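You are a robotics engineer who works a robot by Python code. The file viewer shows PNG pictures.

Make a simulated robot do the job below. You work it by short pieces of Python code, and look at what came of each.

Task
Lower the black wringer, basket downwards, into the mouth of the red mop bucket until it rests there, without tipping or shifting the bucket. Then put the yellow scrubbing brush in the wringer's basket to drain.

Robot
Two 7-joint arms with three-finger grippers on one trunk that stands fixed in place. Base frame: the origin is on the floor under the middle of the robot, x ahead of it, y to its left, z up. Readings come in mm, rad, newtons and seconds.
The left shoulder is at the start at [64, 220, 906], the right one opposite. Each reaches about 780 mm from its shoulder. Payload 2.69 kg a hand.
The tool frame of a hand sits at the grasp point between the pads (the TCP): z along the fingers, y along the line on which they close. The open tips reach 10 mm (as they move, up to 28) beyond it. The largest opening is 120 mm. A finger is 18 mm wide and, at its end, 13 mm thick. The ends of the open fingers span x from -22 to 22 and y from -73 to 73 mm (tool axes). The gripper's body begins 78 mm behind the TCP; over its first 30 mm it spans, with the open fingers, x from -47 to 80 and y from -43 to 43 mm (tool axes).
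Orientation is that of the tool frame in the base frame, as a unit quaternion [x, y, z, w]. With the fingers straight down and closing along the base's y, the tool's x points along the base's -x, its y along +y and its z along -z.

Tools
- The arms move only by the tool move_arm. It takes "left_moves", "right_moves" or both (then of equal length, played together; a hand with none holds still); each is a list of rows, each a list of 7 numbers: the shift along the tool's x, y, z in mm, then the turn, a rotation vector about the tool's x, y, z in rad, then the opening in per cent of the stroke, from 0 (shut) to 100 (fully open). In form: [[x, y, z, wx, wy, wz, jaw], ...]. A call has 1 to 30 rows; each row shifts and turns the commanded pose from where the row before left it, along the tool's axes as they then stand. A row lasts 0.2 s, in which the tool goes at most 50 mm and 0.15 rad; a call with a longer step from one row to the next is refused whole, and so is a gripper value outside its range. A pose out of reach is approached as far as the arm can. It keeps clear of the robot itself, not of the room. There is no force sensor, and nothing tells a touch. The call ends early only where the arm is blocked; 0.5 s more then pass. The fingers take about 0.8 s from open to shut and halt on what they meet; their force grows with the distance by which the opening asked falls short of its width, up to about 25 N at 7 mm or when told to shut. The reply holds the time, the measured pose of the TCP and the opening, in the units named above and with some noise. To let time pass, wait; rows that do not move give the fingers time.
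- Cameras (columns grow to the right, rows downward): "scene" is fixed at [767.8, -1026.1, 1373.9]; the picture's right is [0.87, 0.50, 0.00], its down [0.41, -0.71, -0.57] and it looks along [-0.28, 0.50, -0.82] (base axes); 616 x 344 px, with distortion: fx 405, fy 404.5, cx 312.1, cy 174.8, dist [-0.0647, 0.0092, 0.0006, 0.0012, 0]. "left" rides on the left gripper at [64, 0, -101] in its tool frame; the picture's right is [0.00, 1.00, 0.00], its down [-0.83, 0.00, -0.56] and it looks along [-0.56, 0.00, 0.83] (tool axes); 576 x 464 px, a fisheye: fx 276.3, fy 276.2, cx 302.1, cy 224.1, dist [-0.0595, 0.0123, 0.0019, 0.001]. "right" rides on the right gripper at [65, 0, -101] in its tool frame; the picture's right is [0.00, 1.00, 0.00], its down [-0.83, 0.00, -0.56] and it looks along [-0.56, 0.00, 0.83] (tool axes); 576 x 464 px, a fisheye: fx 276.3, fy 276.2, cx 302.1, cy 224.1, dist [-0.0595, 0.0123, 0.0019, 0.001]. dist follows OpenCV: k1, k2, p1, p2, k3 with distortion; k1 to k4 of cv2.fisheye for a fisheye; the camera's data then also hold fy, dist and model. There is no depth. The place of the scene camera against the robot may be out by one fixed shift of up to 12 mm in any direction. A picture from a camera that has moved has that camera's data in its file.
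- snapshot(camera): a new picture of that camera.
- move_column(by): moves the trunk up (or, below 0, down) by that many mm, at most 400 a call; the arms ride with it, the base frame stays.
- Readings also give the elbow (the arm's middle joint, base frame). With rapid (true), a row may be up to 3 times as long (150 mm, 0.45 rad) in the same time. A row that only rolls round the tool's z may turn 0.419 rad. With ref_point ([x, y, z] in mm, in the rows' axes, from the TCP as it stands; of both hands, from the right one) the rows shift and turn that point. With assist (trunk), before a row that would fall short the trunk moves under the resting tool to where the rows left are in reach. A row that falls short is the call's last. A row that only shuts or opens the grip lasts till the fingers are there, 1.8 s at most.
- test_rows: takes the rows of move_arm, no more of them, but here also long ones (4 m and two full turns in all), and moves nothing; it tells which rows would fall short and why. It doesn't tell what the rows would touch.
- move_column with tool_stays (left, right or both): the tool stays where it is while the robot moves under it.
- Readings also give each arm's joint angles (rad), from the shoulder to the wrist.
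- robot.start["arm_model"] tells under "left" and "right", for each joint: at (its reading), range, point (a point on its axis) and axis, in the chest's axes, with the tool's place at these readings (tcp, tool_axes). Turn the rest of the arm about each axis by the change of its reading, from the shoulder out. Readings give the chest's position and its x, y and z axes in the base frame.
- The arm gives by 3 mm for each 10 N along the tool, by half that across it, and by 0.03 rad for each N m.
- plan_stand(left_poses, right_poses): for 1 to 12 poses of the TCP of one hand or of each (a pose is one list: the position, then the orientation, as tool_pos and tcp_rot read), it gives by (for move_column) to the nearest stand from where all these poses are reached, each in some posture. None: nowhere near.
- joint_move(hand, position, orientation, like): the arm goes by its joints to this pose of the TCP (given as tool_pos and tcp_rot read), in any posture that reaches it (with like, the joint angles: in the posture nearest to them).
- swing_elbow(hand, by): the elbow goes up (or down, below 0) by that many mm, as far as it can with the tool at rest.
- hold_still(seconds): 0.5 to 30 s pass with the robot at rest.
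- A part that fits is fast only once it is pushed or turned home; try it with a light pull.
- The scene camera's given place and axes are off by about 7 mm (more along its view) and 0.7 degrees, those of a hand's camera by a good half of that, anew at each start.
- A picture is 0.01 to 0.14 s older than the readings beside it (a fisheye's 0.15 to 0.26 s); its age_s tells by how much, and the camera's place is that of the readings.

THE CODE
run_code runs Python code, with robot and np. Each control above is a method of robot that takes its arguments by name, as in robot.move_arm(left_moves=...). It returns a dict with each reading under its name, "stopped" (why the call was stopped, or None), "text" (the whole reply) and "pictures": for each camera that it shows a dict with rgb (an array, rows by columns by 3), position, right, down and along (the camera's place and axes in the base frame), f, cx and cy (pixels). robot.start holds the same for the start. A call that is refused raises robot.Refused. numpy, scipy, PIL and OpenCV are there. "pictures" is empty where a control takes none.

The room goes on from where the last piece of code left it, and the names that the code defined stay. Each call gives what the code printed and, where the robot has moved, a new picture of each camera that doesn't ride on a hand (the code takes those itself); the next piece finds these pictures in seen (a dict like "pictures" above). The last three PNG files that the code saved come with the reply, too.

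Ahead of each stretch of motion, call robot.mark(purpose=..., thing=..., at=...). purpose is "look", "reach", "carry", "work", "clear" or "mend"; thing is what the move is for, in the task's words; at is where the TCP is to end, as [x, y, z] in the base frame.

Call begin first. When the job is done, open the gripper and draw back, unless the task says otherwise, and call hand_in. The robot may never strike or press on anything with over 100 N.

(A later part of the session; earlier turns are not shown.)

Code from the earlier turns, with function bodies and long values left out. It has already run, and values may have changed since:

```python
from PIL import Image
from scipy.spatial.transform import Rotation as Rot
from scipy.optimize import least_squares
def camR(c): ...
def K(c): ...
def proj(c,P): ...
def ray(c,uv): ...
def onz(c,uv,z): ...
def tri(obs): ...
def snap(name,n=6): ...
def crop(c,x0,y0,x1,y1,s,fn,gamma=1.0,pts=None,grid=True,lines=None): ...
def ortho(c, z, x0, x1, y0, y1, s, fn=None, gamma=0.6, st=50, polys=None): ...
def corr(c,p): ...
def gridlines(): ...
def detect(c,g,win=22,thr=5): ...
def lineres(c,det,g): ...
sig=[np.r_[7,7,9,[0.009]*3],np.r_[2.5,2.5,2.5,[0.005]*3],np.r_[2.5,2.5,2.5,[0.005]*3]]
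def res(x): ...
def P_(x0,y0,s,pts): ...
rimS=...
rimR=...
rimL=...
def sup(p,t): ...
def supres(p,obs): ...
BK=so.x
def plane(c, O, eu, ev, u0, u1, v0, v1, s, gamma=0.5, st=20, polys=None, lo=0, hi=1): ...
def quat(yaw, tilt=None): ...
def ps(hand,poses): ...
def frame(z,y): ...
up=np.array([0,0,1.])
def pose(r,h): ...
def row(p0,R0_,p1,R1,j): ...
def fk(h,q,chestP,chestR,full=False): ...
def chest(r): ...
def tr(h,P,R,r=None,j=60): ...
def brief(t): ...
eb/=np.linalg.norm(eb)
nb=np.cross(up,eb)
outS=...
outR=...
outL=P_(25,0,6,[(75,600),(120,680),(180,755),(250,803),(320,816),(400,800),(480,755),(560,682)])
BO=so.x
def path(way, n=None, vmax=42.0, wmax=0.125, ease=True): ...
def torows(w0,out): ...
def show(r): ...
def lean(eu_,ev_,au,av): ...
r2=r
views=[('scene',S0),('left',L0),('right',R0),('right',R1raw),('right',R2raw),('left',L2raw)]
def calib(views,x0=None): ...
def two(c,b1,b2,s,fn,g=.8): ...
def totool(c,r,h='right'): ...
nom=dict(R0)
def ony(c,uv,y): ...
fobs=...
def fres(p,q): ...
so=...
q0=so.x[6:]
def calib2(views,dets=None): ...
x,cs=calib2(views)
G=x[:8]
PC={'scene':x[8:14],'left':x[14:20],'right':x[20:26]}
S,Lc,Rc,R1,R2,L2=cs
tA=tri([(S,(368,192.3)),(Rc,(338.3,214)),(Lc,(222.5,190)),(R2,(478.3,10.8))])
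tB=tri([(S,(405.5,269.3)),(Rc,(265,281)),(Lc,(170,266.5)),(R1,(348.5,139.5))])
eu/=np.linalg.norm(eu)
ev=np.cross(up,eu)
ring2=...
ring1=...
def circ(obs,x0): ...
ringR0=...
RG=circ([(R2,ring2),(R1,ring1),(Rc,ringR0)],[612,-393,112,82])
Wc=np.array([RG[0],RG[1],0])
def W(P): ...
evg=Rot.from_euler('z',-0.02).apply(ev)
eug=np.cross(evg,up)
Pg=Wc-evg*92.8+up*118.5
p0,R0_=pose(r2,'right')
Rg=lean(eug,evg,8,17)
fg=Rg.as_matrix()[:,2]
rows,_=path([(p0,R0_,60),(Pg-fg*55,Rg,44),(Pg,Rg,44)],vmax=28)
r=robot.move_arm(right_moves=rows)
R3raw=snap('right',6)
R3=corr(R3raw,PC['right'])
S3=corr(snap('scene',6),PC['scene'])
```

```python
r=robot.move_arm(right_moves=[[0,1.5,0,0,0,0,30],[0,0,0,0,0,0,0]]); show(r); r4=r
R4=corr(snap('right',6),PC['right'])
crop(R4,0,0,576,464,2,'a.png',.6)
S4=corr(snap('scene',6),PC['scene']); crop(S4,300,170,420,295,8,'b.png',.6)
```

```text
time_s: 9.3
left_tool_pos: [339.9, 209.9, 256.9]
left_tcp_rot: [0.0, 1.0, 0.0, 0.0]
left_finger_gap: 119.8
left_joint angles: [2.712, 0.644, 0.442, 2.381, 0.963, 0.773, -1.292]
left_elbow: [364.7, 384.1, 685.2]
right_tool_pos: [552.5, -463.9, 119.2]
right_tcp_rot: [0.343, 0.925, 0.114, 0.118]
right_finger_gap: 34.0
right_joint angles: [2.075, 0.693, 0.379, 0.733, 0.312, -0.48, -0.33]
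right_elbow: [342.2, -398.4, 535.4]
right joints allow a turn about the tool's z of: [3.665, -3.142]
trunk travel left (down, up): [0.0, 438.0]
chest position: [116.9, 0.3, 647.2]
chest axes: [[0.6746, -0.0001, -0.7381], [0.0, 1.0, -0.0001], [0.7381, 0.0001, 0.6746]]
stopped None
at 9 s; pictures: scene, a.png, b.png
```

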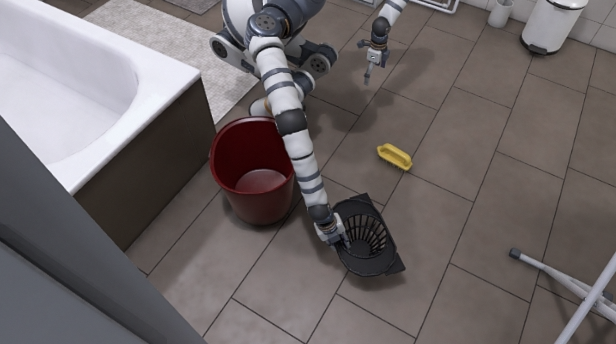

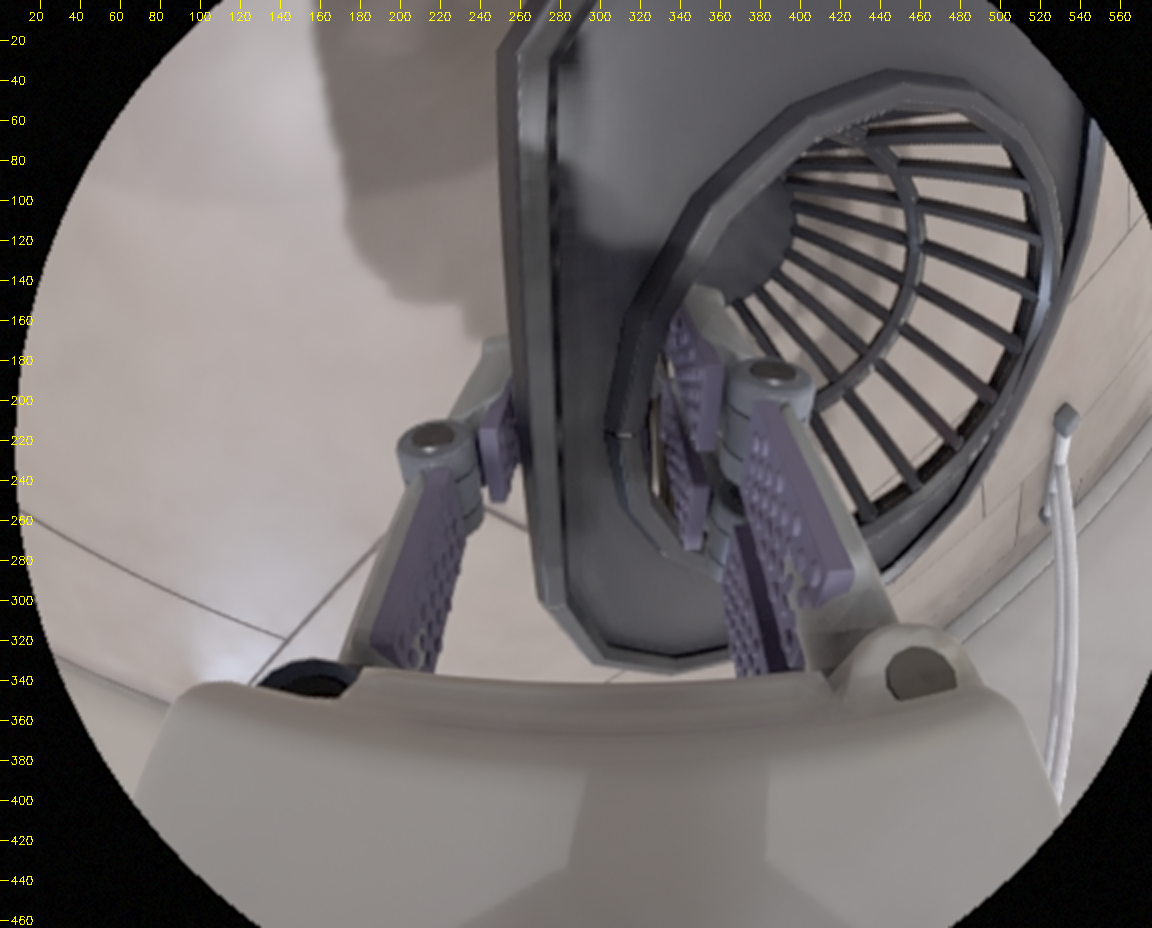

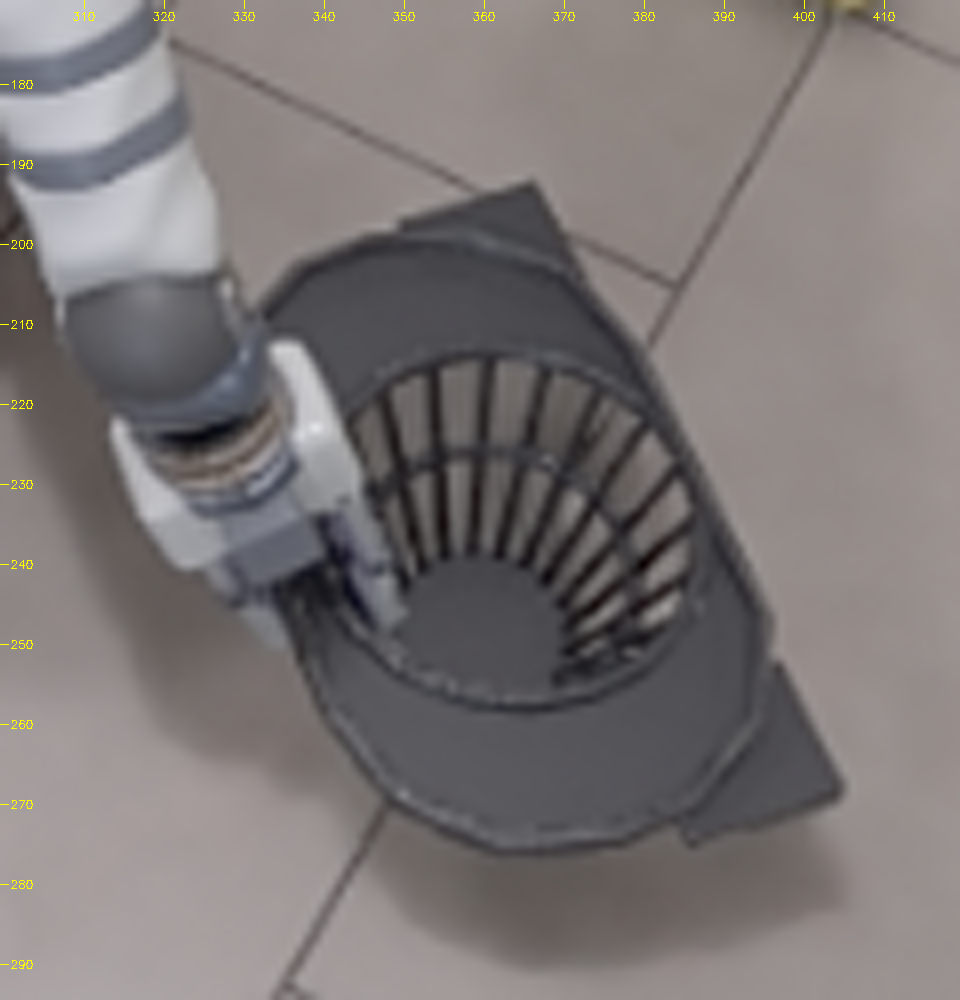

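```python
p0,R0_=pose(r4,'right')
Pl=p0+np.array([-8,0,70.])
rows,_=path([(p0,R0_,0),(Pl,R0_,0)],vmax=22)
robot.mark(purpose='carry',thing='black wringer',at=[float(v) for v in Pl])
r=robot.move_arm(right_moves=rows); show(r); r5=r
R5=corr(snap('right',6),PC['right'])
crop(R5,0,0,576,464,2,'a.png',.6)
S5=corr(snap('scene',6),PC['scene']); crop(S5,300,160,420,285,8,'b.png',.6)
L5=corr(snap('left',6),PC['left']); crop(L5,5,215,105,345,8,'c.png',.6)
```

```text
time_s: 11.0
left_tool_pos: [340.0, 209.8, 256.8]
left_tcp_rot: [0.0, 1.0, 0.0, 0.0]
left_finger_gap: 119.8
left_joint angles: [2.712, 0.644, 0.443, 2.381, 0.963, 0.773, -1.292]
left_elbow: [364.7, 384.1, 685.2]
right_tool_pos: [544.2, -464.4, 187.1]
right_tcp_rot: [0.345, 0.926, 0.106, 0.116]
right_finger_gap: 31.4
right_joint angles: [2.468, 0.78, 0.168, 1.148, 0.222, -0.354, -0.274]
right_elbow: [342.6, -421.7, 620.1]
right joints allow a turn about the tool's z of: [3.84, -3.491]
trunk travel left (down, up): [0.0, 438.0]
chest position: [117.0, 0.1, 647.1]
chest axes: [[0.6744, 0.0001, -0.7383], [0.0, 1.0, 0.0001], [0.7383, -0.0001, 0.6744]]
stopped None
at 11 s; pictures: scene, a.png, b.png, c.png
```

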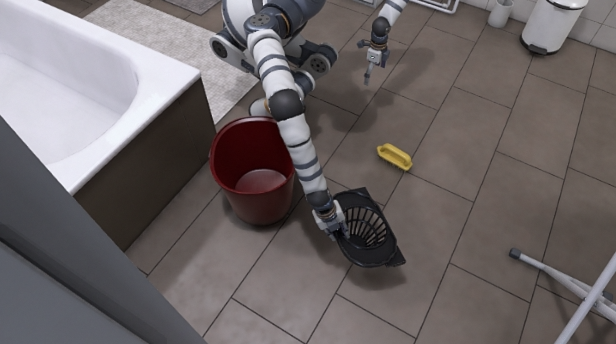

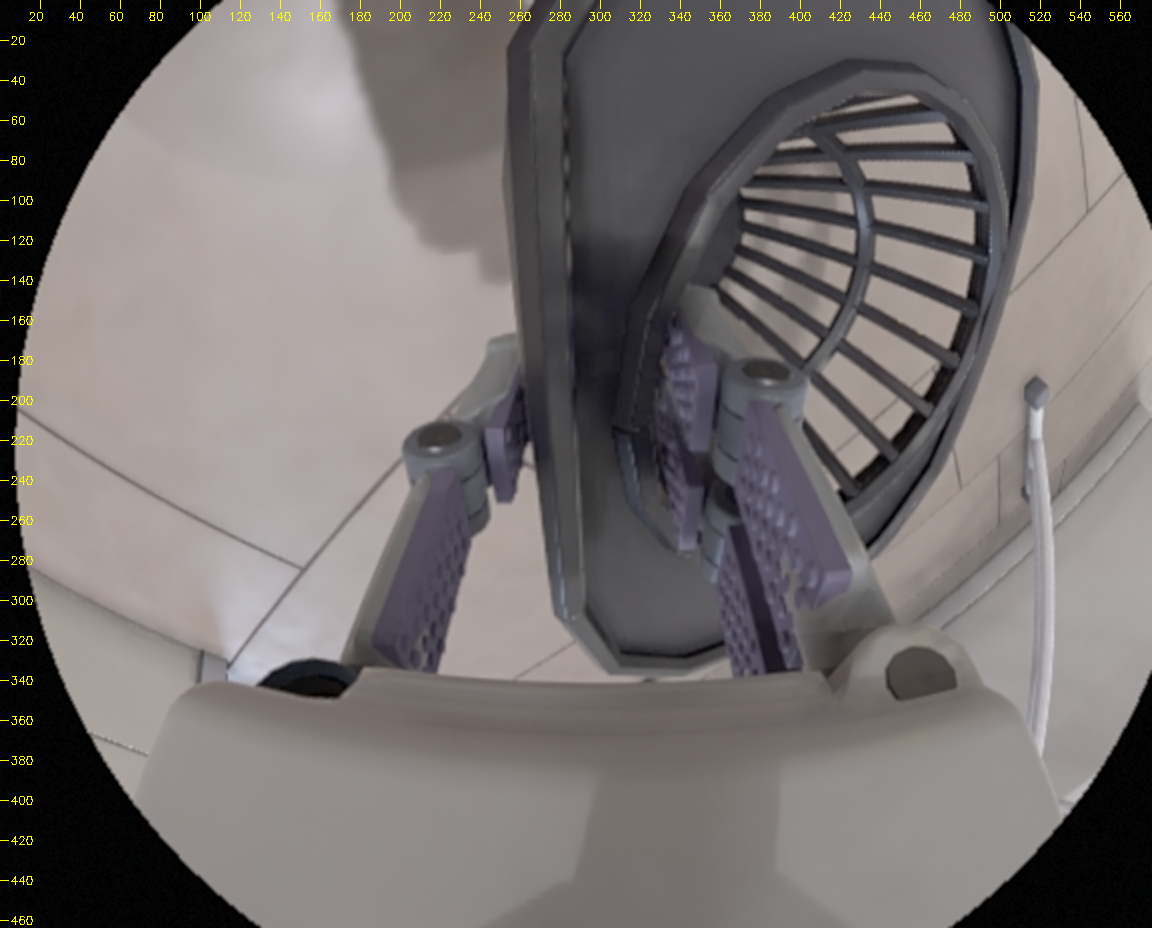

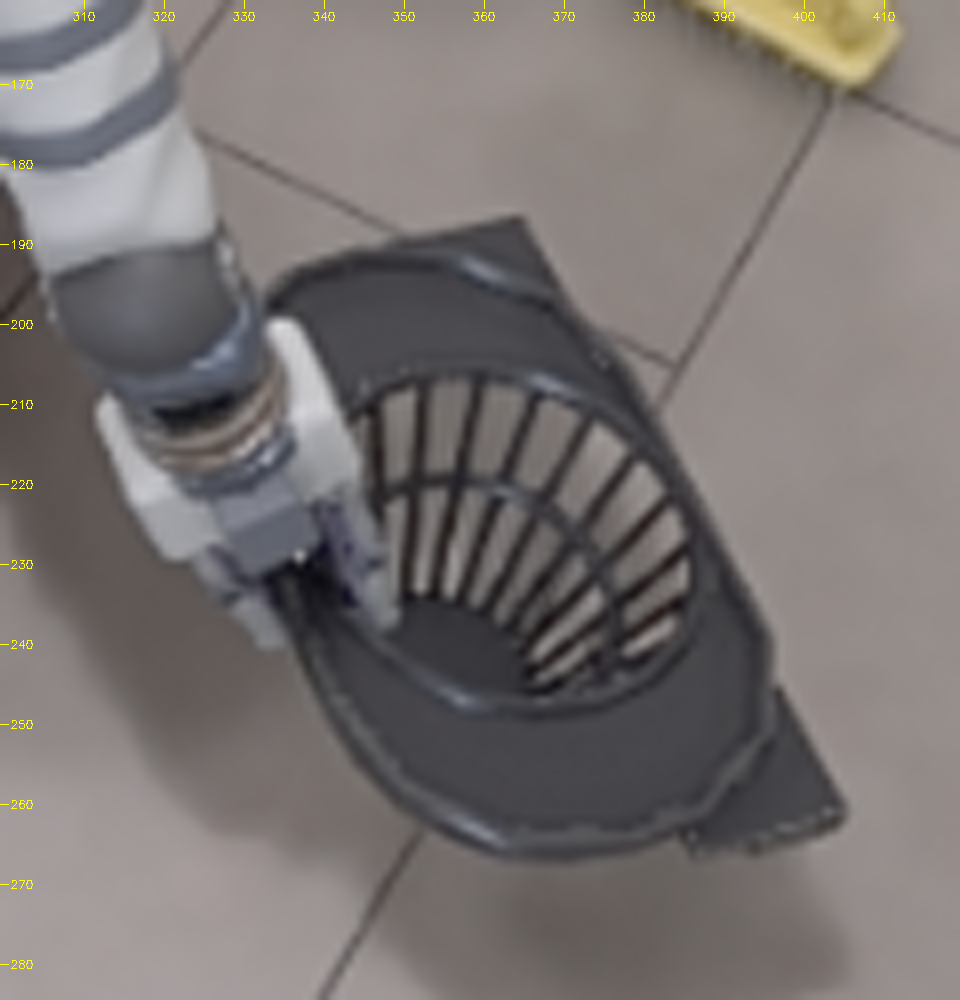

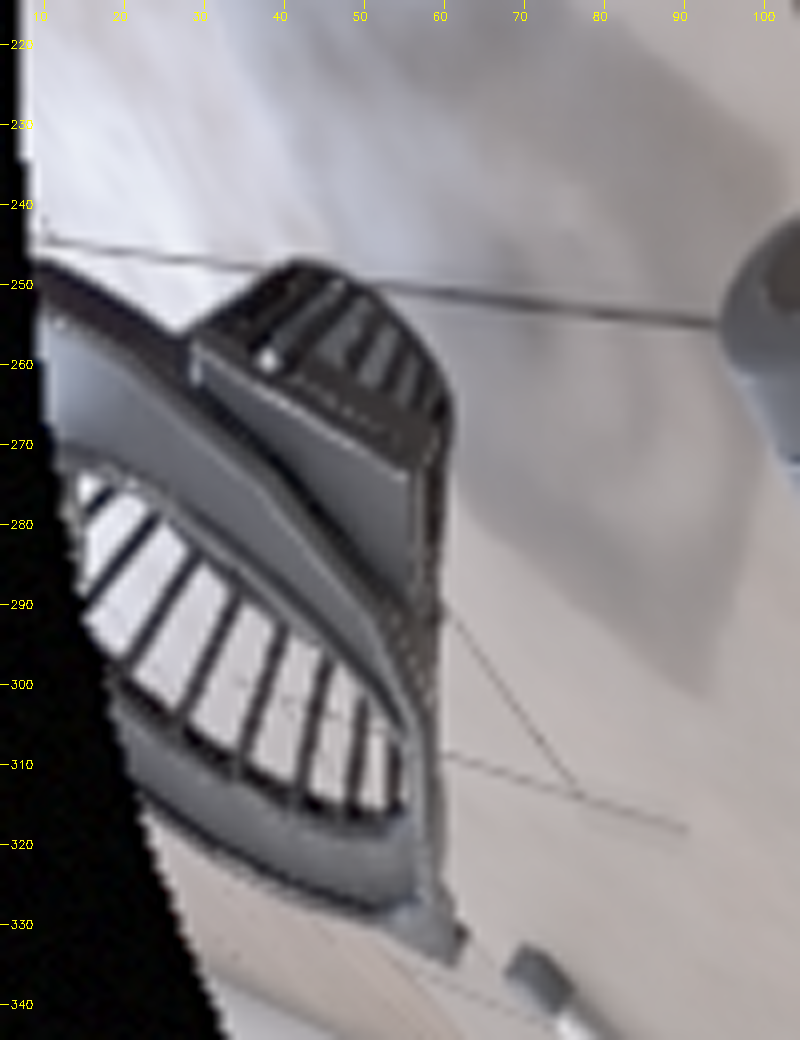

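```python
crop(R3,260,0,560,345,3,'a.png',.55,grid=False)
crop(R5,240,0,540,345,3,'b.png',.55,grid=False)
```

```text
at 11 s; pictures: a.png, b.png
```

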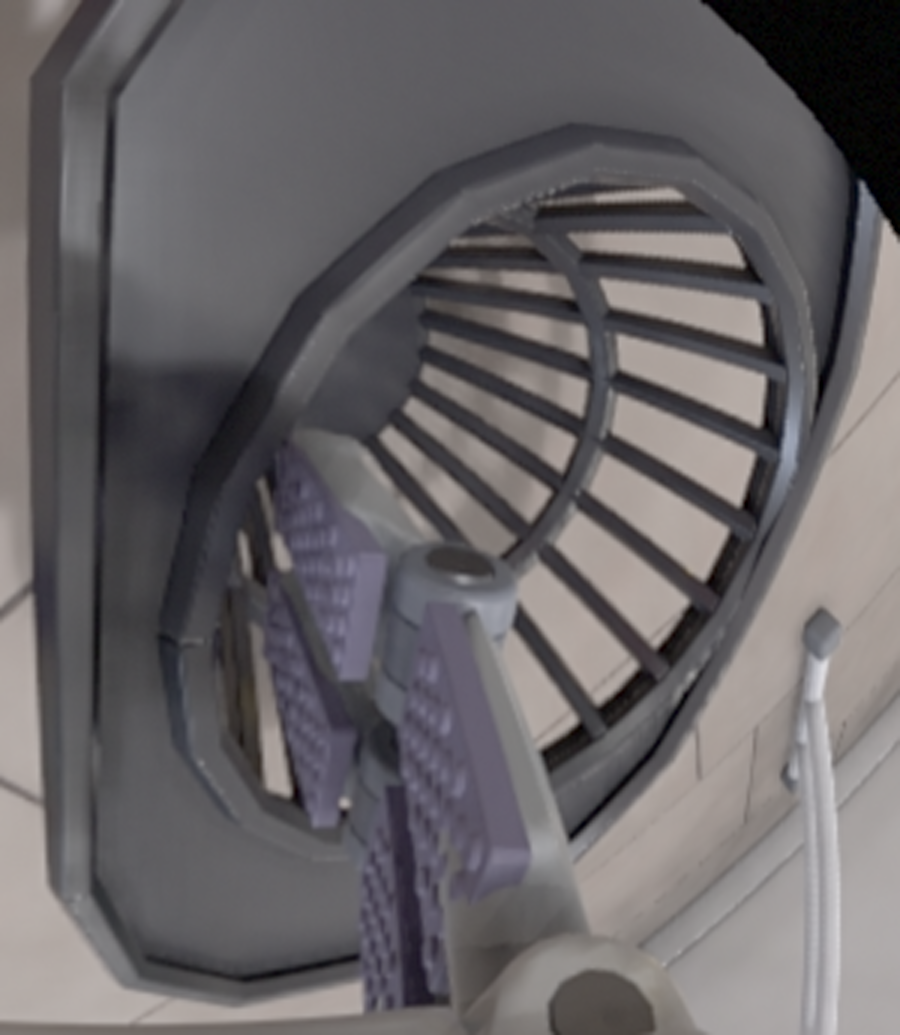

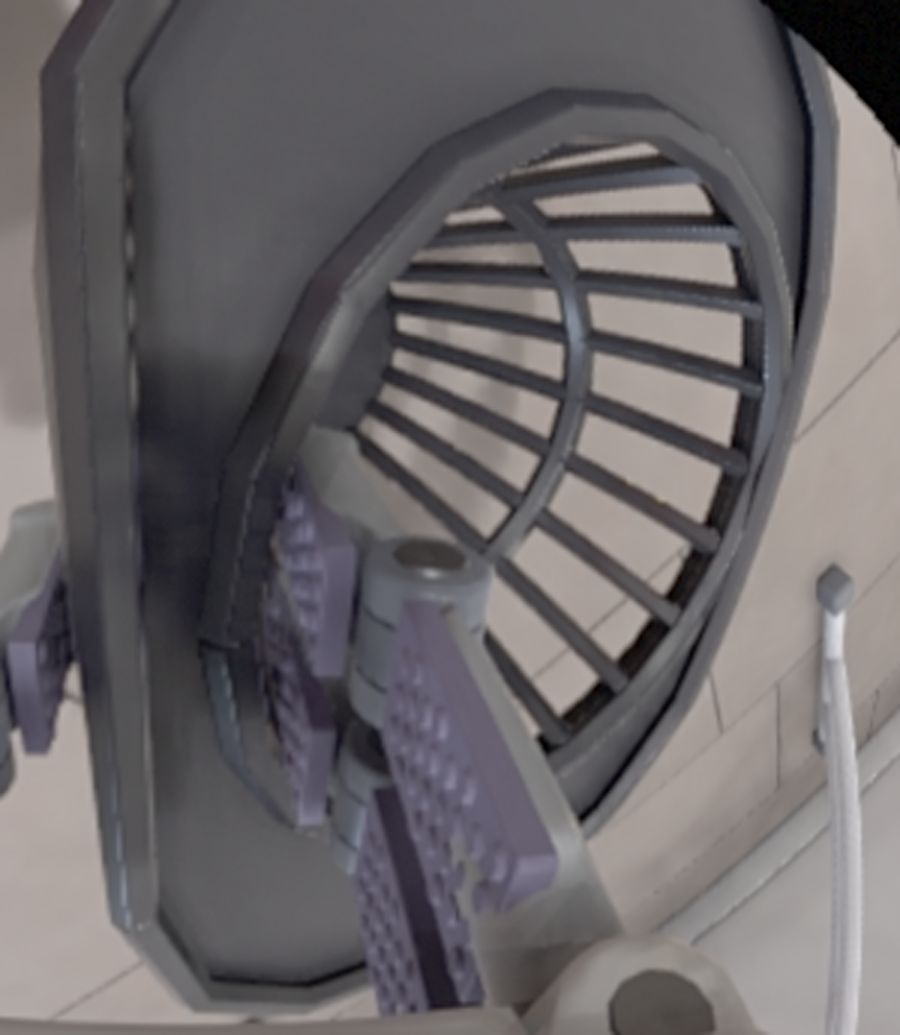

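```python
f2=P_(270,0,4,[(123,212),(80,210),(93,760),(128,885),(228,935),(148,553),(243,325),(340,250),(455,207),(565,210),(533,300),(563,352),(573,405),(567,463),(548,510),(513,555),(690,320),(715,385),(720,462),(705,538),(675,608),(628,672)])
f3=P_(260,0,3,[(114,97),(31,80),(94,893),(143,962),(243,978),(161,636),(297,297),(434,175),(572,124),(686,143),(570,265),(597,320),(602,378),(592,432),(567,487),(535,537),(770,293),(783,372),(775,448),(750,528),(710,602),(660,670)])
f5=P_(240,0,3,[(130,88),(41,75),(160,915),(207,983),(310,985),(201,641),(308,280),(431,146),(553,89),(650,96),(550,230),(570,280),(578,340),(575,398),(557,453),(530,505),(738,235),(758,310),(760,387),(742,465),(712,542),(675,615)])
FM=[]
for a,b in zip(f2,f3):
    P,e=tri([(R2,a),(R3,b)]); FM.append(W(P)[0]); print(np.round(FM[-1],1),e,round(np.hypot(*FM[-1][:2]),1))
FM=np.array(FM); TA=W(tA[0])[0]; TB=W(tB[0])[0]
Rw0=Rot.from_matrix(np.c_[eu,ev,up])
def fitpose(obs,x0):
    def f(x):
        Rw=Rot.from_rotvec(x[3:])
        return np.concatenate([((proj(c,Rw.apply(M)+x[:3])-uv)/s).ravel() for c,M,uv,s in obs])
    so=least_squares(f,x0,loss='soft_l1'); print('res',np.round(so.fun,1)); return so.x[:3],Rot.from_rotvec(so.x[3:])
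obs=[(R5,FM,f5,1.5),(S5,np.array([TA,TB]),P_(300,160,8,[(522,216),(847,815)]),.6),(L5,np.array([TA,TB]),P_(5,215,8,[(415,478),(457,965)]),1.5)]
Ow,Rw=fitpose(obs,np.r_[Wc+[0,0,60],Rw0.as_rotvec()])
print(Ow,np.degrees((Rw0.inv()*Rw).as_rotvec()))
p5,Rt5=pose(r5,'right')
Oin=Rt5.inv().apply(Ow-p5); Rin=Rt5.inv()*Rw
print('TCP in wringer',Rw.inv().apply(p5-Ow),'f in wringer',Rin.inv().apply([0,0,1]))
```

```text
[-77.9 -98.  124. ] [0.3, 0.3] 125.2
[ -79.8 -108.   132.1] [0.3, 0.3] 134.2
[  55.1 -100.4  125.3] [0.2, 0.2] 114.5
[112.3 -85.6 113.6] [0.4, 0.4] 141.2
[141.2 -52.5 113.3] [0.3, 0.3] 150.7
[  6.5 -85.3 110.9] [0.3, 0.3] 85.5
[-50.1 -67.8 111. ] [0.0, 0.0] 84.3
[-70.2 -48.8 113.3] [0.6, 0.6] 85.5
[-83.8 -22.6 113.2] [0.7, 0.7] 86.8
[-88.1   5.3 115. ] [0.6, 0.6] 88.3
[-49.2  42.6  55.9] [0.5, 0.5] 65.1
[-34.8  55.   58.8] [0.1, 0.1] 65.1
[-17.2  63.3  58.9] [0.2, 0.2] 65.6
[ 3.  67.9 57. ] [1.6, 1.6] 67.9
[23.5 67.7 53.5] [0.8, 0.8] 71.7
[39.  55.4 57.1] [1.1, 1.1] 67.8
[-64.4  56.2 109.8] [0.1, 0.1] 85.4
[-47.   68.9 112.6] [0.6, 0.6] 83.4
[-24.7  79.  112.6] [0.4, 0.4] 82.8
[  0.6  82.6 112.6] [0.6, 0.6] 82.6
[ 27.2  82.1 110.4] [0.4, 0.4] 86.5
[ 51.4  72.1 109.9] [0.6, 0.6] 88.5
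res [-0.9 -0.3  2.8 -1.4  0.5 -0.   0.1 -0.5 -0.4 -0.8 -0.6  0.3 -0.4  0.2 -0.5  1.5 -0.5  0.9  1.1  1.1 -2.6  0.  -0.1  0.6  0.3 -0.1 -0.2  0.  -0.4
 -0.  -0.1  0.4  0.5 -0.3  0.4 -0.9 -0.2 -0.6  0.3  0.1  0.2  0.1 -0.6  0.3 -0.3 -1.7  1.4 -1.7 -0.8 -0.3 -0.4  0.9]
[ 595.5723 -413.2444   58.982 ] [-9.4157 -2.7465  1.4835]
TCP in wringer [ -1.9344 -92.1867 114.7522] f in wringer [ 0.1072  0.4246 -0.899 ]
at 11 s; pictures: none, as the robot has not moved
```

```python
so=least_squares(supres,BO,args=([(S,outS),(Rc,outR),(Lc,outL)],)); BO=so.x; print(BO,np.degrees(BO[6]),np.round(so.fun,1))
so=least_squares(supres,BK,args=([(S,rimS),(Rc,rimR),(Lc,rimL)],)); BK=so.x; print(BK,np.degrees(BK[6]))
Bc=np.array([BO[0],BO[1],0]); bl=np.array([np.cos(BO[6]),np.sin(BO[6]),0]); bs=np.cross(up,bl)
RwT=Rot.from_matrix(np.c_[bs,-bl,up])
def tcp_for(O,Rw_): 
    Rt=Rw_*Rin.inv(); return O-Rt.apply(Oin),Rt
um=(TA[0]+TB[0])/2
Oseat=Bc+bl*25-bs*um+up*(BO[2]-110)
Pseat,Rseat=tcp_for(Oseat,RwT); print(Pseat,Rseat.as_quat())
Rlev=Rot.from_euler('z',np.radians(-41+8)); Rmid=Rot.from_euler('z',np.radians(-41+35))
w1=tcp_for(np.array([565,-405,215.]),Rlev); w2=tcp_for(np.array([440,-405,322.]),Rmid); w3=tcp_for(Oseat+up*142+np.array([25,0,0]),RwT); w4=tcp_for(Oseat+up*60,RwT)
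rows,out=path([(p5,Rt5,0),(*w1,0),(*w2,0),(*w3,0),(*w4,0)],vmax=36,wmax=.11)
print(len(rows))
for P,R,j in out:
    O=P+R.apply(Oin); print(np.round(P),np.round(O),np.round(np.degrees((R*Rin).as_euler('xyz')),1))
print(robot.test_rows(right_moves=rows)['text'])
```

```text
[ 176.8565 -392.4412  285.095   169.2301  150.3979    2.2611   -1.0117] -57.963699274007446 [-2.4 -3.2 -0.7  1.1  0.9  1.5 -0.2 -0.4  1.   0.2 -0.1  0.  -1.  -2.  -1.4 -0.3 -1.2 -1.2  1.4 -0.1 -1.9  0.1 -0.6 -1.   0.8  0.7  0.2  1.2  0.9
  1.5  0.9  0.2  0.6  1.5  0.8  0.5  1.2  1.6  1.4  1.3 -0.1 -0.7 -0.8 -1.3 -0.9 -0.1  0.3]
[ 177.0056 -391.7111  275.4779  153.5651  137.6516    2.2748   -1.0315] -59.10116839663051
[ 238.3655 -492.1908  289.8472] [-0.246   0.9429  0.2244 -0.0128]
19
[ 543. -467.  207.] [ 594. -412.   81.] [ -8.3  -2.2 -38.2]
[ 538. -471.  243.] [ 590. -410.  119.] [ -6.1  -1.6 -36.9]
[ 530. -475.  276.] [ 582. -408.  156.] [ -3.9  -1.  -35.5]
[ 521. -478.  307.] [ 573. -407.  190.] [ -1.7  -0.4 -34.1]
[ 511. -482.  336.] [ 561. -405.  221.] [  0.    0.  -31.7]
[ 497. -486.  367.] [ 538. -404.  252.] [  0.    0.  -25.7]
[ 478. -491.  397.] [ 511. -405.  283.] [  0.    0.  -19.8]
[ 457. -494.  422.] [ 481. -405.  308.] [  0.    0.  -13.9]
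[ 435. -496.  436.] [ 450. -405.  321.] [-0.   0.  -7.9]
[ 413. -496.  437.] [ 418. -404.  322.] [-0.  0. -2.]
[ 385. -496.  436.] [ 381. -404.  322.] [0. 0. 4.]
[ 355. -495.  436.] [ 341. -404.  321.] [-0.   0.   9.9]
[ 325. -494.  435.] [ 302. -405.  321.] [-0.   0.  15.8]
[ 298. -493.  434.] [ 266. -407.  320.] [-0.   0.  21.8]
[ 275. -492.  433.] [ 234. -410.  318.] [-0.   0.  27.7]
[ 260. -492.  430.] [ 212. -413.  315.] [ 0.  0. 32.]
[ 248. -492.  403.] [ 201. -413.  288.] [ 0.  0. 32.]
[ 241. -492.  369.] [ 194. -413.  254.] [ 0.  0. 32.]
[ 238. -492.  350.] [ 191. -413.  235.] [ 0.  0. 32.]
every row is in reach
at 11 s; pictures: scene
```

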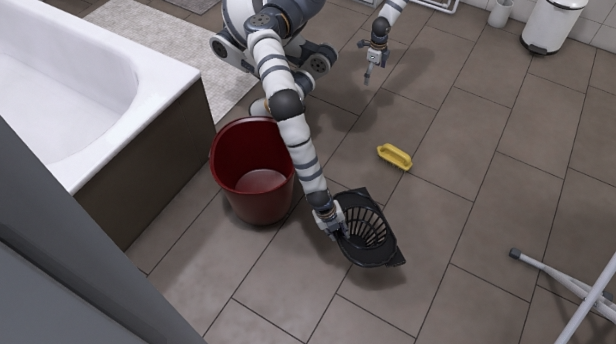

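```python
w2=tcp_for(np.array([440,-405,326.]),Rmid); w3=tcp_for(Oseat+up*146+np.array([25,0,0]),RwT); w4=tcp_for(Oseat+up*70,RwT)
rows,out=path([(p5,Rt5,0),(*w1,0),(*w2,0),(*w3,0),(*w4,0)],vmax=34,wmax=.105)
robot.mark(purpose='carry',thing='black wringer',at=[float(v) for v in w4[0]])
r=robot.move_arm(right_moves=rows); show(r); r6=r; print(w4[0],w4[1].as_quat())
R6=corr(snap('right',6),PC['right'])
crop(R6,0,0,576,464,2,'a.png',.6)
S6=corr(snap('scene',8),PC['scene']); crop(S6,190,95,325,235,7,'b.png',.6)
crop(R6,240,0,540,345,3,'c.png',.55,grid=False)
```

```text
time_s: 15.4
left_tool_pos: [340.0, 209.8, 256.8]
left_tcp_rot: [0.001, 1.0, 0.0, 0.0]
left_finger_gap: 119.8
left_joint angles: [2.716, 0.644, 0.442, 2.382, 0.965, 0.773, -1.292]
left_elbow: [364.7, 384.1, 685.2]
right_tool_pos: [257.4, -502.6, 427.9]
right_tcp_rot: [-0.253, 0.944, 0.211, 0.007]
right_finger_gap: 26.7
right_joint angles: [2.768, 0.384, -1.382, 1.766, 1.002, -1.527, -2.529]
right_elbow: [371.4, -355.0, 717.4]
right joints allow a turn about the tool's z of: [5.585, -0.524]
trunk travel left (down, up): [1.0, 438.0]
chest position: [117.2, 0.3, 647.6]
chest axes: [[0.6747, 0.0, -0.7381], [0.0, 1.0, 0.0], [0.7381, 0.0, 0.6747]]
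stopped in row 19 (right hand): the arm was blocked; the commanded pose is now the measured one
stopped stopped in row 19 (right hand): the arm was blocked; the commanded pose is now the measured one
[ 238.3655 -492.1908  359.8472] [-0.246   0.9429  0.2244 -0.0128]
at 15 s; pictures: scene, a.png, b.png, c.png
```

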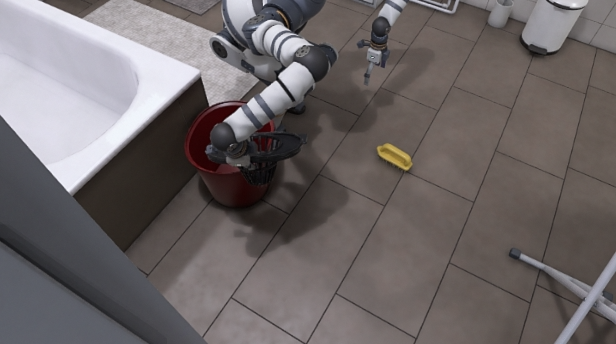

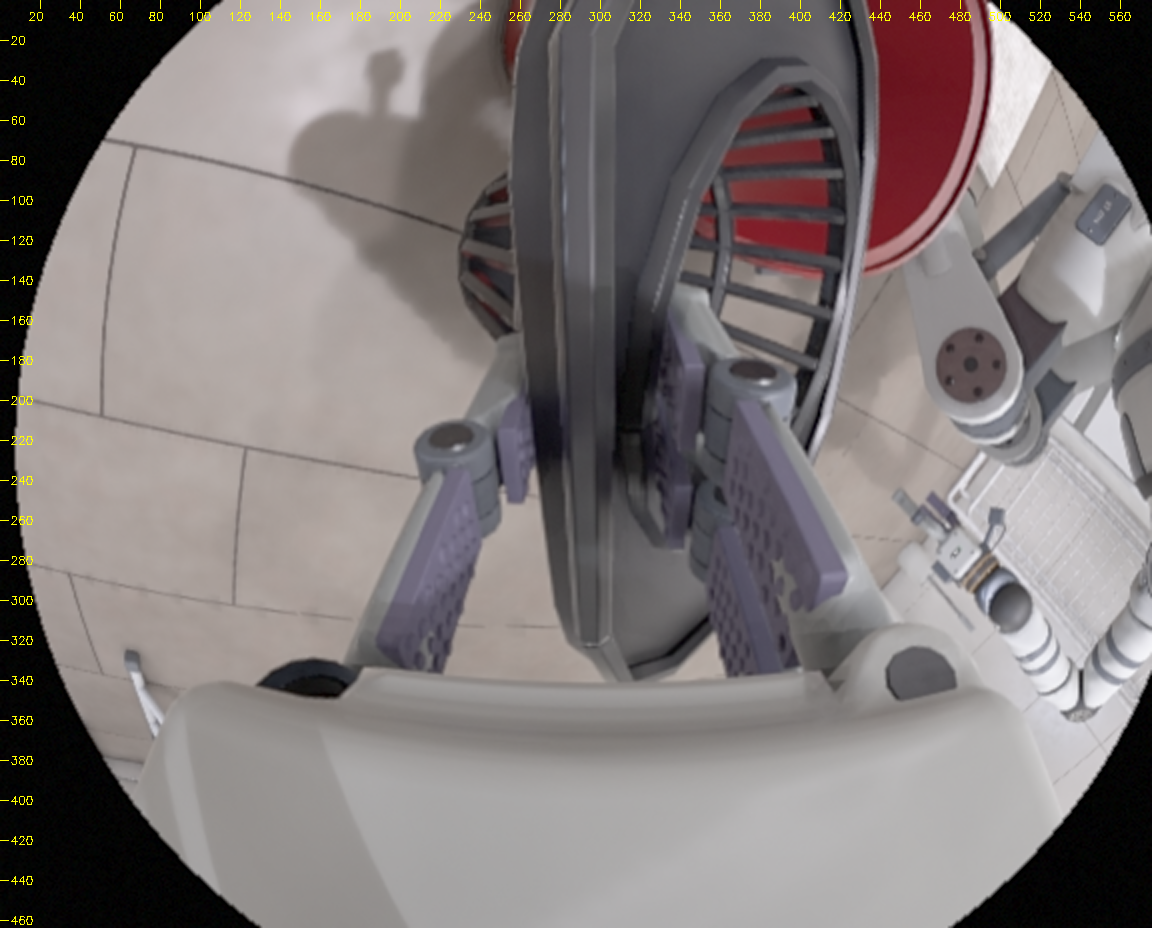

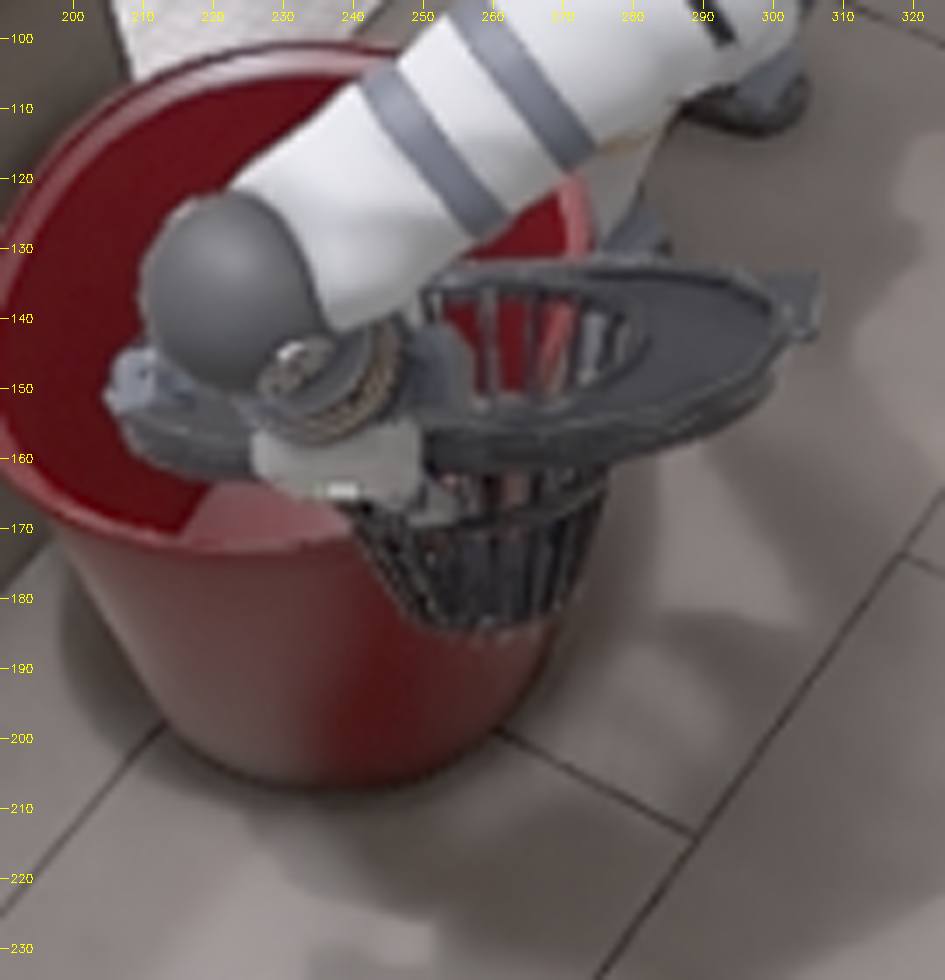

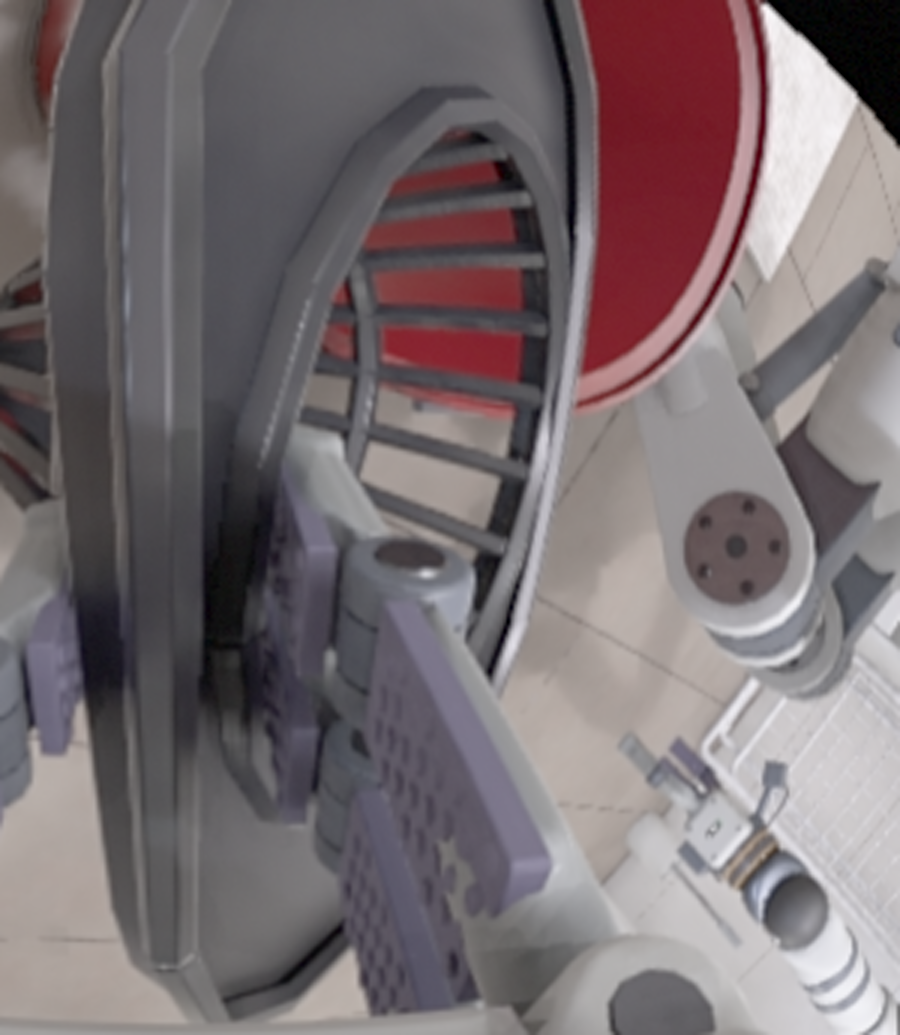

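```python
crop(S6,170,85,325,225,7,'a.png',.6)
L6=corr(snap('left',6),PC['left']); crop(L6,0,0,576,464,2,'b.png',.6)
f6=P_(240,0,3,[(205,68),(195,965),(207,646),(288,270),(355,145),(420,88),(480,88),(362,258),(365,318),(365,378),(358,430),(527,197),(543,260),(548,325),(542,395),(527,470),(505,548)])
idx=[0,2,5,6,7,8,9,12,13,14,15,16,17,18,19,20,21]
p6,Rt6=pose(r6,'right')
obs=[(R6,FM[idx],f6,1.5),(S6,np.array([TB]),P_(190,95,7,[(820,275)]),.6)]
Ow,Rw=fitpose(obs,np.r_[p6+Rt6.apply(Oin),(Rt6*Rin*Rot.from_euler('x',-.5)).as_rotvec()])
print(Ow,np.degrees(Rw.as_euler('xyz')))
Oin6=Rt6.inv().apply(Ow-p6); Rin6=Rt6.inv()*Rw
print('TCP in wringer',Rw.inv().apply(p6-Ow),'f in wringer',Rin6.inv().apply([0,0,1]))
```

```text
res [ 0.5  0.1  1.4 -6.4 -3.1  0.3 -4.1  0.1 -0.4  0.1  1.  -0.2  1.7 -0.1  1.6 11.7  0.4 10.8 -2.6  9.6 -3.8 10.3  0.6 -1.   0.9 -1.7  0.1 -1.  -0.2
 -0.  -1.1 -0.2 -1.4 -1.  -0.9 -1.6]
[ 253.4677 -471.6068  288.1644] [-26.7563  -3.8871  30.7199]
TCP in wringer [ -2.9506 -88.7289 112.3413] f in wringer [ 0.0629  0.7642 -0.6419]
at 15 s; pictures: a.png, b.png
```

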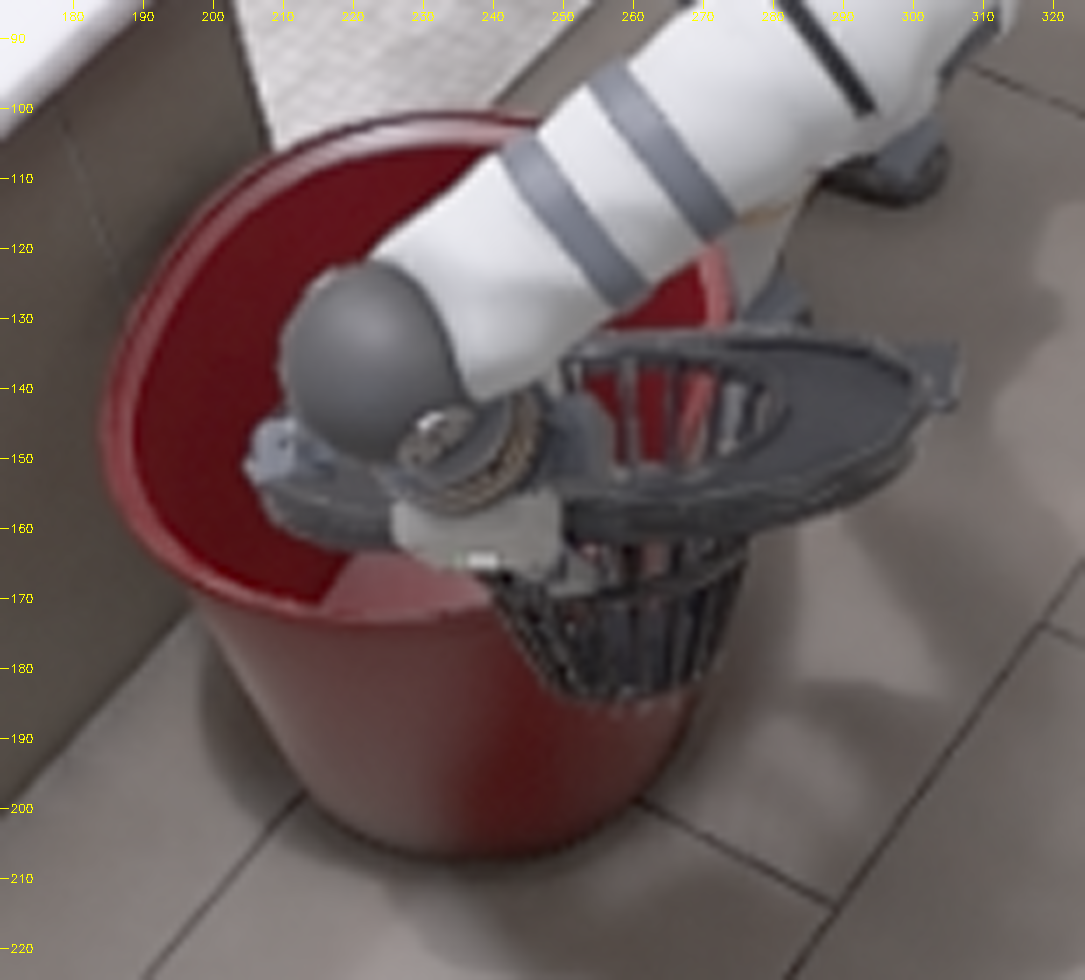

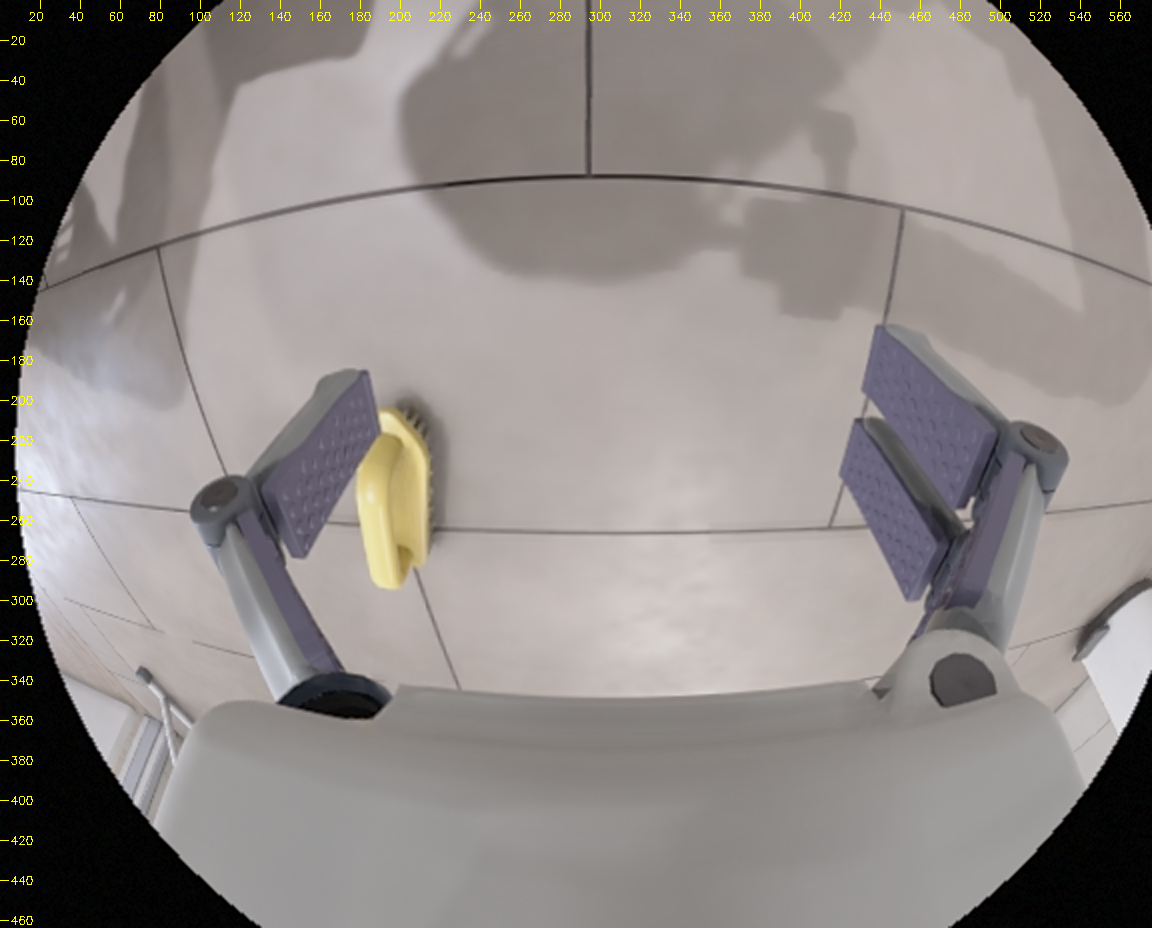

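```python
idx=[0,2,5,6,7,8,9,11,12,13,14,16,17,18,19,20,21]
obs=[(R6,FM[idx],f6,1.5),(S6,np.array([TB]),P_(190,95,7,[(820,275)]),.6)]
Ow,Rw=fitpose(obs,np.r_[Ow,Rw.as_rotvec()])
print(Ow,np.degrees(Rw.as_euler('xyz')))
Oin6=Rt6.inv().apply(Ow-p6); Rin6=Rt6.inv()*Rw
print('TCP in wringer',Rw.inv().apply(p6-Ow),'f in wringer',Rin6.inv().apply([0,0,1]))
o6S=P_(170,85,7,[(540,121),(440,112),(340,124),(250,165),(180,235),(128,320),(102,410),(110,490),(160,565),(240,607),(340,624),(440,619),(733,300),(720,225)])
o6R=P_(240,0,3,[(762,10),(773,100),(768,190),(742,280),(700,345),(640,395),(585,413),(500,416),(420,404)])
def bres(x,obs,M,tilt=True):
    # x: cx,cy,yaw,(tx,ty,dz)
    Rb=Rot.from_rotvec([x[3],x[4],0])*Rot.from_euler('z',x[2]) if tilt else Rot.from_euler('z',x[2])
    O=np.array([x[0],x[1],x[5] if tilt else 0]); rr=[]
    for c,uv in obs:
        v=Rb.inv().apply(ray(c,uv)); p=Rb.inv().apply(c['position']-O); P=p+v*((M[2]-p[2])/v[:,2])[:,None]
        f=(abs(P[:,0]/M[3])**M[5]+abs(P[:,1]/M[4])**M[5])**(1/M[5]); rr.append((f-1)/f*np.hypot(P[:,0],P[:,1]))
    return np.concatenate(rr)
for tilt in(False,True):
    so=least_squares(lambda x:np.r_[bres(x,[(S6,o6S),(R6,o6R)],BO,tilt),x[5]/5 if tilt else 0],[60,-390,-1,0,0,0] if tilt else [60,-390,-1]); print(so.x,np.degrees(so.x[2:5]),np.round(so.fun,1))
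    if not tilt: B6=so.x
# bottom outline
b0=P_(195,105,8,[(340,900),(400,937),(470,958),(540,964),(620,953),(690,922),(740,872)])
b6=P_(170,85,7,[(300,795),(340,830),(400,852),(470,859),(540,852),(600,830),(650,790)])
for c,uv,B in((S,b0,[BO[0],BO[1],BO[6]]),(S6,b6,B6)):
    P=Rot.from_euler('z',-B[2]).apply(onz(c,uv,0)-[B[0],B[1],0]); print(np.round(P[:,:2]).tolist())
for z in (380,400,420): print(onz(S,[(200,72),(72,195)],z))
print(onz(S6,P_(170,85,7,[(200,612),(5,800)]),0))
```

```text
res [ 0.6 -0.7  3.4 -4.7 -1.8  1.1 -3.7  0.2 -0.6  0.3  0.3  0.2  0.9  0.3 -0.9  1.8  0.9 -0.1  0.5 -1.  -0.8 -0.3  0.1 -0.3  0.5 -1.  -0.  -0.2 -0.
  0.8 -0.7  0.8 -0.8  0.2 -0.5 -3.1]
[ 255.9879 -470.4569  289.4943] [-27.0578  -5.1449  30.8603]
TCP in wringer [ -2.8024 -88.5461 111.0993] f in wringer [ 0.0437  0.7679 -0.6391]
[  57.917  -368.4436   -1.3213] [-75.7067] [-8.9 -8.8 -2.3  2.8  2.2  1.6  1.6  3.5  7.   7.2  3.8  1.3 -2.4 -1.8  2.8  2.6  9.6 14.5 10.1  5.4  1.4  1.1  4.4  0. ]
[  72.0248 -374.9166   -1.2278    0.015    -0.0351    9.6984] [-70.3464   0.8577  -2.0098] [-7.1 -5.9 -1.   2.   0.2  0.8 -0.4 -1.2 -0.5 -0.2 -0.9 -1.3  3.6  3.2 -0.8 -1.   4.2  5.   0.8 -1.4 -3.2 -2.8 -1.3  1.9]
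[[93.0, -91.0], [113.0, -61.0], [125.0, -27.0], [129.0, 7.0], [124.0, 44.0], [108.0, 77.0], [81.0, 101.0]]
[[118.0, -75.0], [133.0, -44.0], [136.0, -6.0], [129.0, 33.0], [114.0, 69.0], [91.0, 96.0], [58.0, 113.0]]
[[-154.7132 -248.7357  380.    ]
 [-137.0063 -852.5766  380.    ]]
[[-135.9621 -264.3973  400.    ]
 [-118.6143 -855.9923  400.    ]]
[[-117.211  -280.059   420.    ]
 [-100.2223 -859.408   420.    ]]
[[-116.7903 -432.7225    0.    ]
 [-127.8375 -591.4553    0.    ]]
at 15 s; pictures: none, as the robot has not moved
```

```python
t=np.linspace(0,2*np.pi,160)
def bcurve(x,M):
    Rb=Rot.from_rotvec([x[3],x[4],0])*Rot.from_euler('z',x[2])
    return Rb.apply(sup([0,0,M[2],M[3],M[4],M[5],0],t))+[x[0],x[1],x[5]]
BB=np.array([0,0,0,129,113,2.26,0])
def ball(x):
    return np.r_[bres(x,[(S6,o6S),(R6,o6R)],BO),bres(x,[(S6,b6)],BB)]
so=least_squares(ball,[60,-390,-1.2,0,0,0],loss='soft_l1',f_scale=2); X6=so.x; print(X6,np.degrees(X6[2:5]),np.round(so.fun,1))
print(bres(np.r_[BO[0],BO[1],BO[6],0,0,0],[(S,b0)],BB))
def wr_lines(O,Rw_):
    Ls=[np.c_[r_*np.cos(t),r_*np.sin(t),np.full(len(t),z)] for r_,z in((84,118),(66,57),(42,2))]
    Ls.append(np.array([(-80,-104),(-122,-80),(-141,-40),(-143,0),(-135,40),(-100,77),(-55,88),(83,87),(122,62),(146,15),(150,-15),(137,-62),(104,-92),(60,-106),(-80,-104)],float)); Ls[-1]=np.c_[Ls[-1],np.full(15,128)]
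    Ls.append(np.array([(-100,83,113),(-158,83,113),(-158,83,98),(-158,35,98),(-158,35,113),(-155,12,113)],float)); Ls.append(Ls[-1]*[-1,1,1]+[-2,0,0])
    return [Rw_.apply(l)+O for l in Ls]
def dens(l,n=8): return np.vstack([np.linspace(l[i],l[i+1],n) for i in range(len(l)-1)])
def overlay(c,box,s,fn,bx=None,w=None,g=.6):
    Ls=[]
    if bx is not None: Ls+=[(proj(c,bcurve(bx,M)),(0,255,0)) for M in(BO,BB)]
    if w is not None: Ls+=[(proj(c,dens(l)),(0,255,255)) for l in wr_lines(*w)]
    crop(c,*box,s,fn,g,lines=Ls)
overlay(S6,(170,85,325,225),7,'a.png',X6,(Ow,Rw))
overlay(R6,(200,0,576,260),3,'b.png',X6,None)
rim=bcurve(X6,BO); Q=Rw.inv().apply(rim-Ow); rr=np.hypot(Q[:,0],Q[:,1]); dcone=np.hypot(np.maximum(rr-(42+np.clip(Q[:,2],0,110)*.39),0),np.minimum(Q[:,2],0)); j=np.argmin(dcone); print('rim-basket',dcone[j],Q[j],rim[j])
for l in wr_lines(Ow,Rw): print(np.round(l[np.argmin(l[:,2])]))
```

```text
[  68.3157 -377.4789   -1.2653    0.0037   -0.0206    9.4351] [-72.498    0.21    -1.1792] [-6.3 -6.  -1.2  1.8 -0.1 -0.4 -1.5 -1.4  0.6  1.3 -0.3 -1.3  1.7  2.1 -1.7 -1.2  5.2  7.8  3.3 -0.1 -2.9 -2.9 -0.9  9.7  5.3  0.6 -3.3 -3.4 -0.3
  1.9]
[ 4.8668 -0.3499 -1.5609 -0.0073  1.6435  4.6601  6.0773]
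rim-basket 0.0 [-43.4522  20.255   23.2427] [ 203.278  -468.6238  297.0364]
[ 171. -373.  355.]
[ 200. -407.  310.]
[ 231. -442.  272.]
[ 133. -385.  358.]
[  56. -452.  325.]
[ 325. -291.  353.]
at 15 s; pictures: a.png, b.png
```

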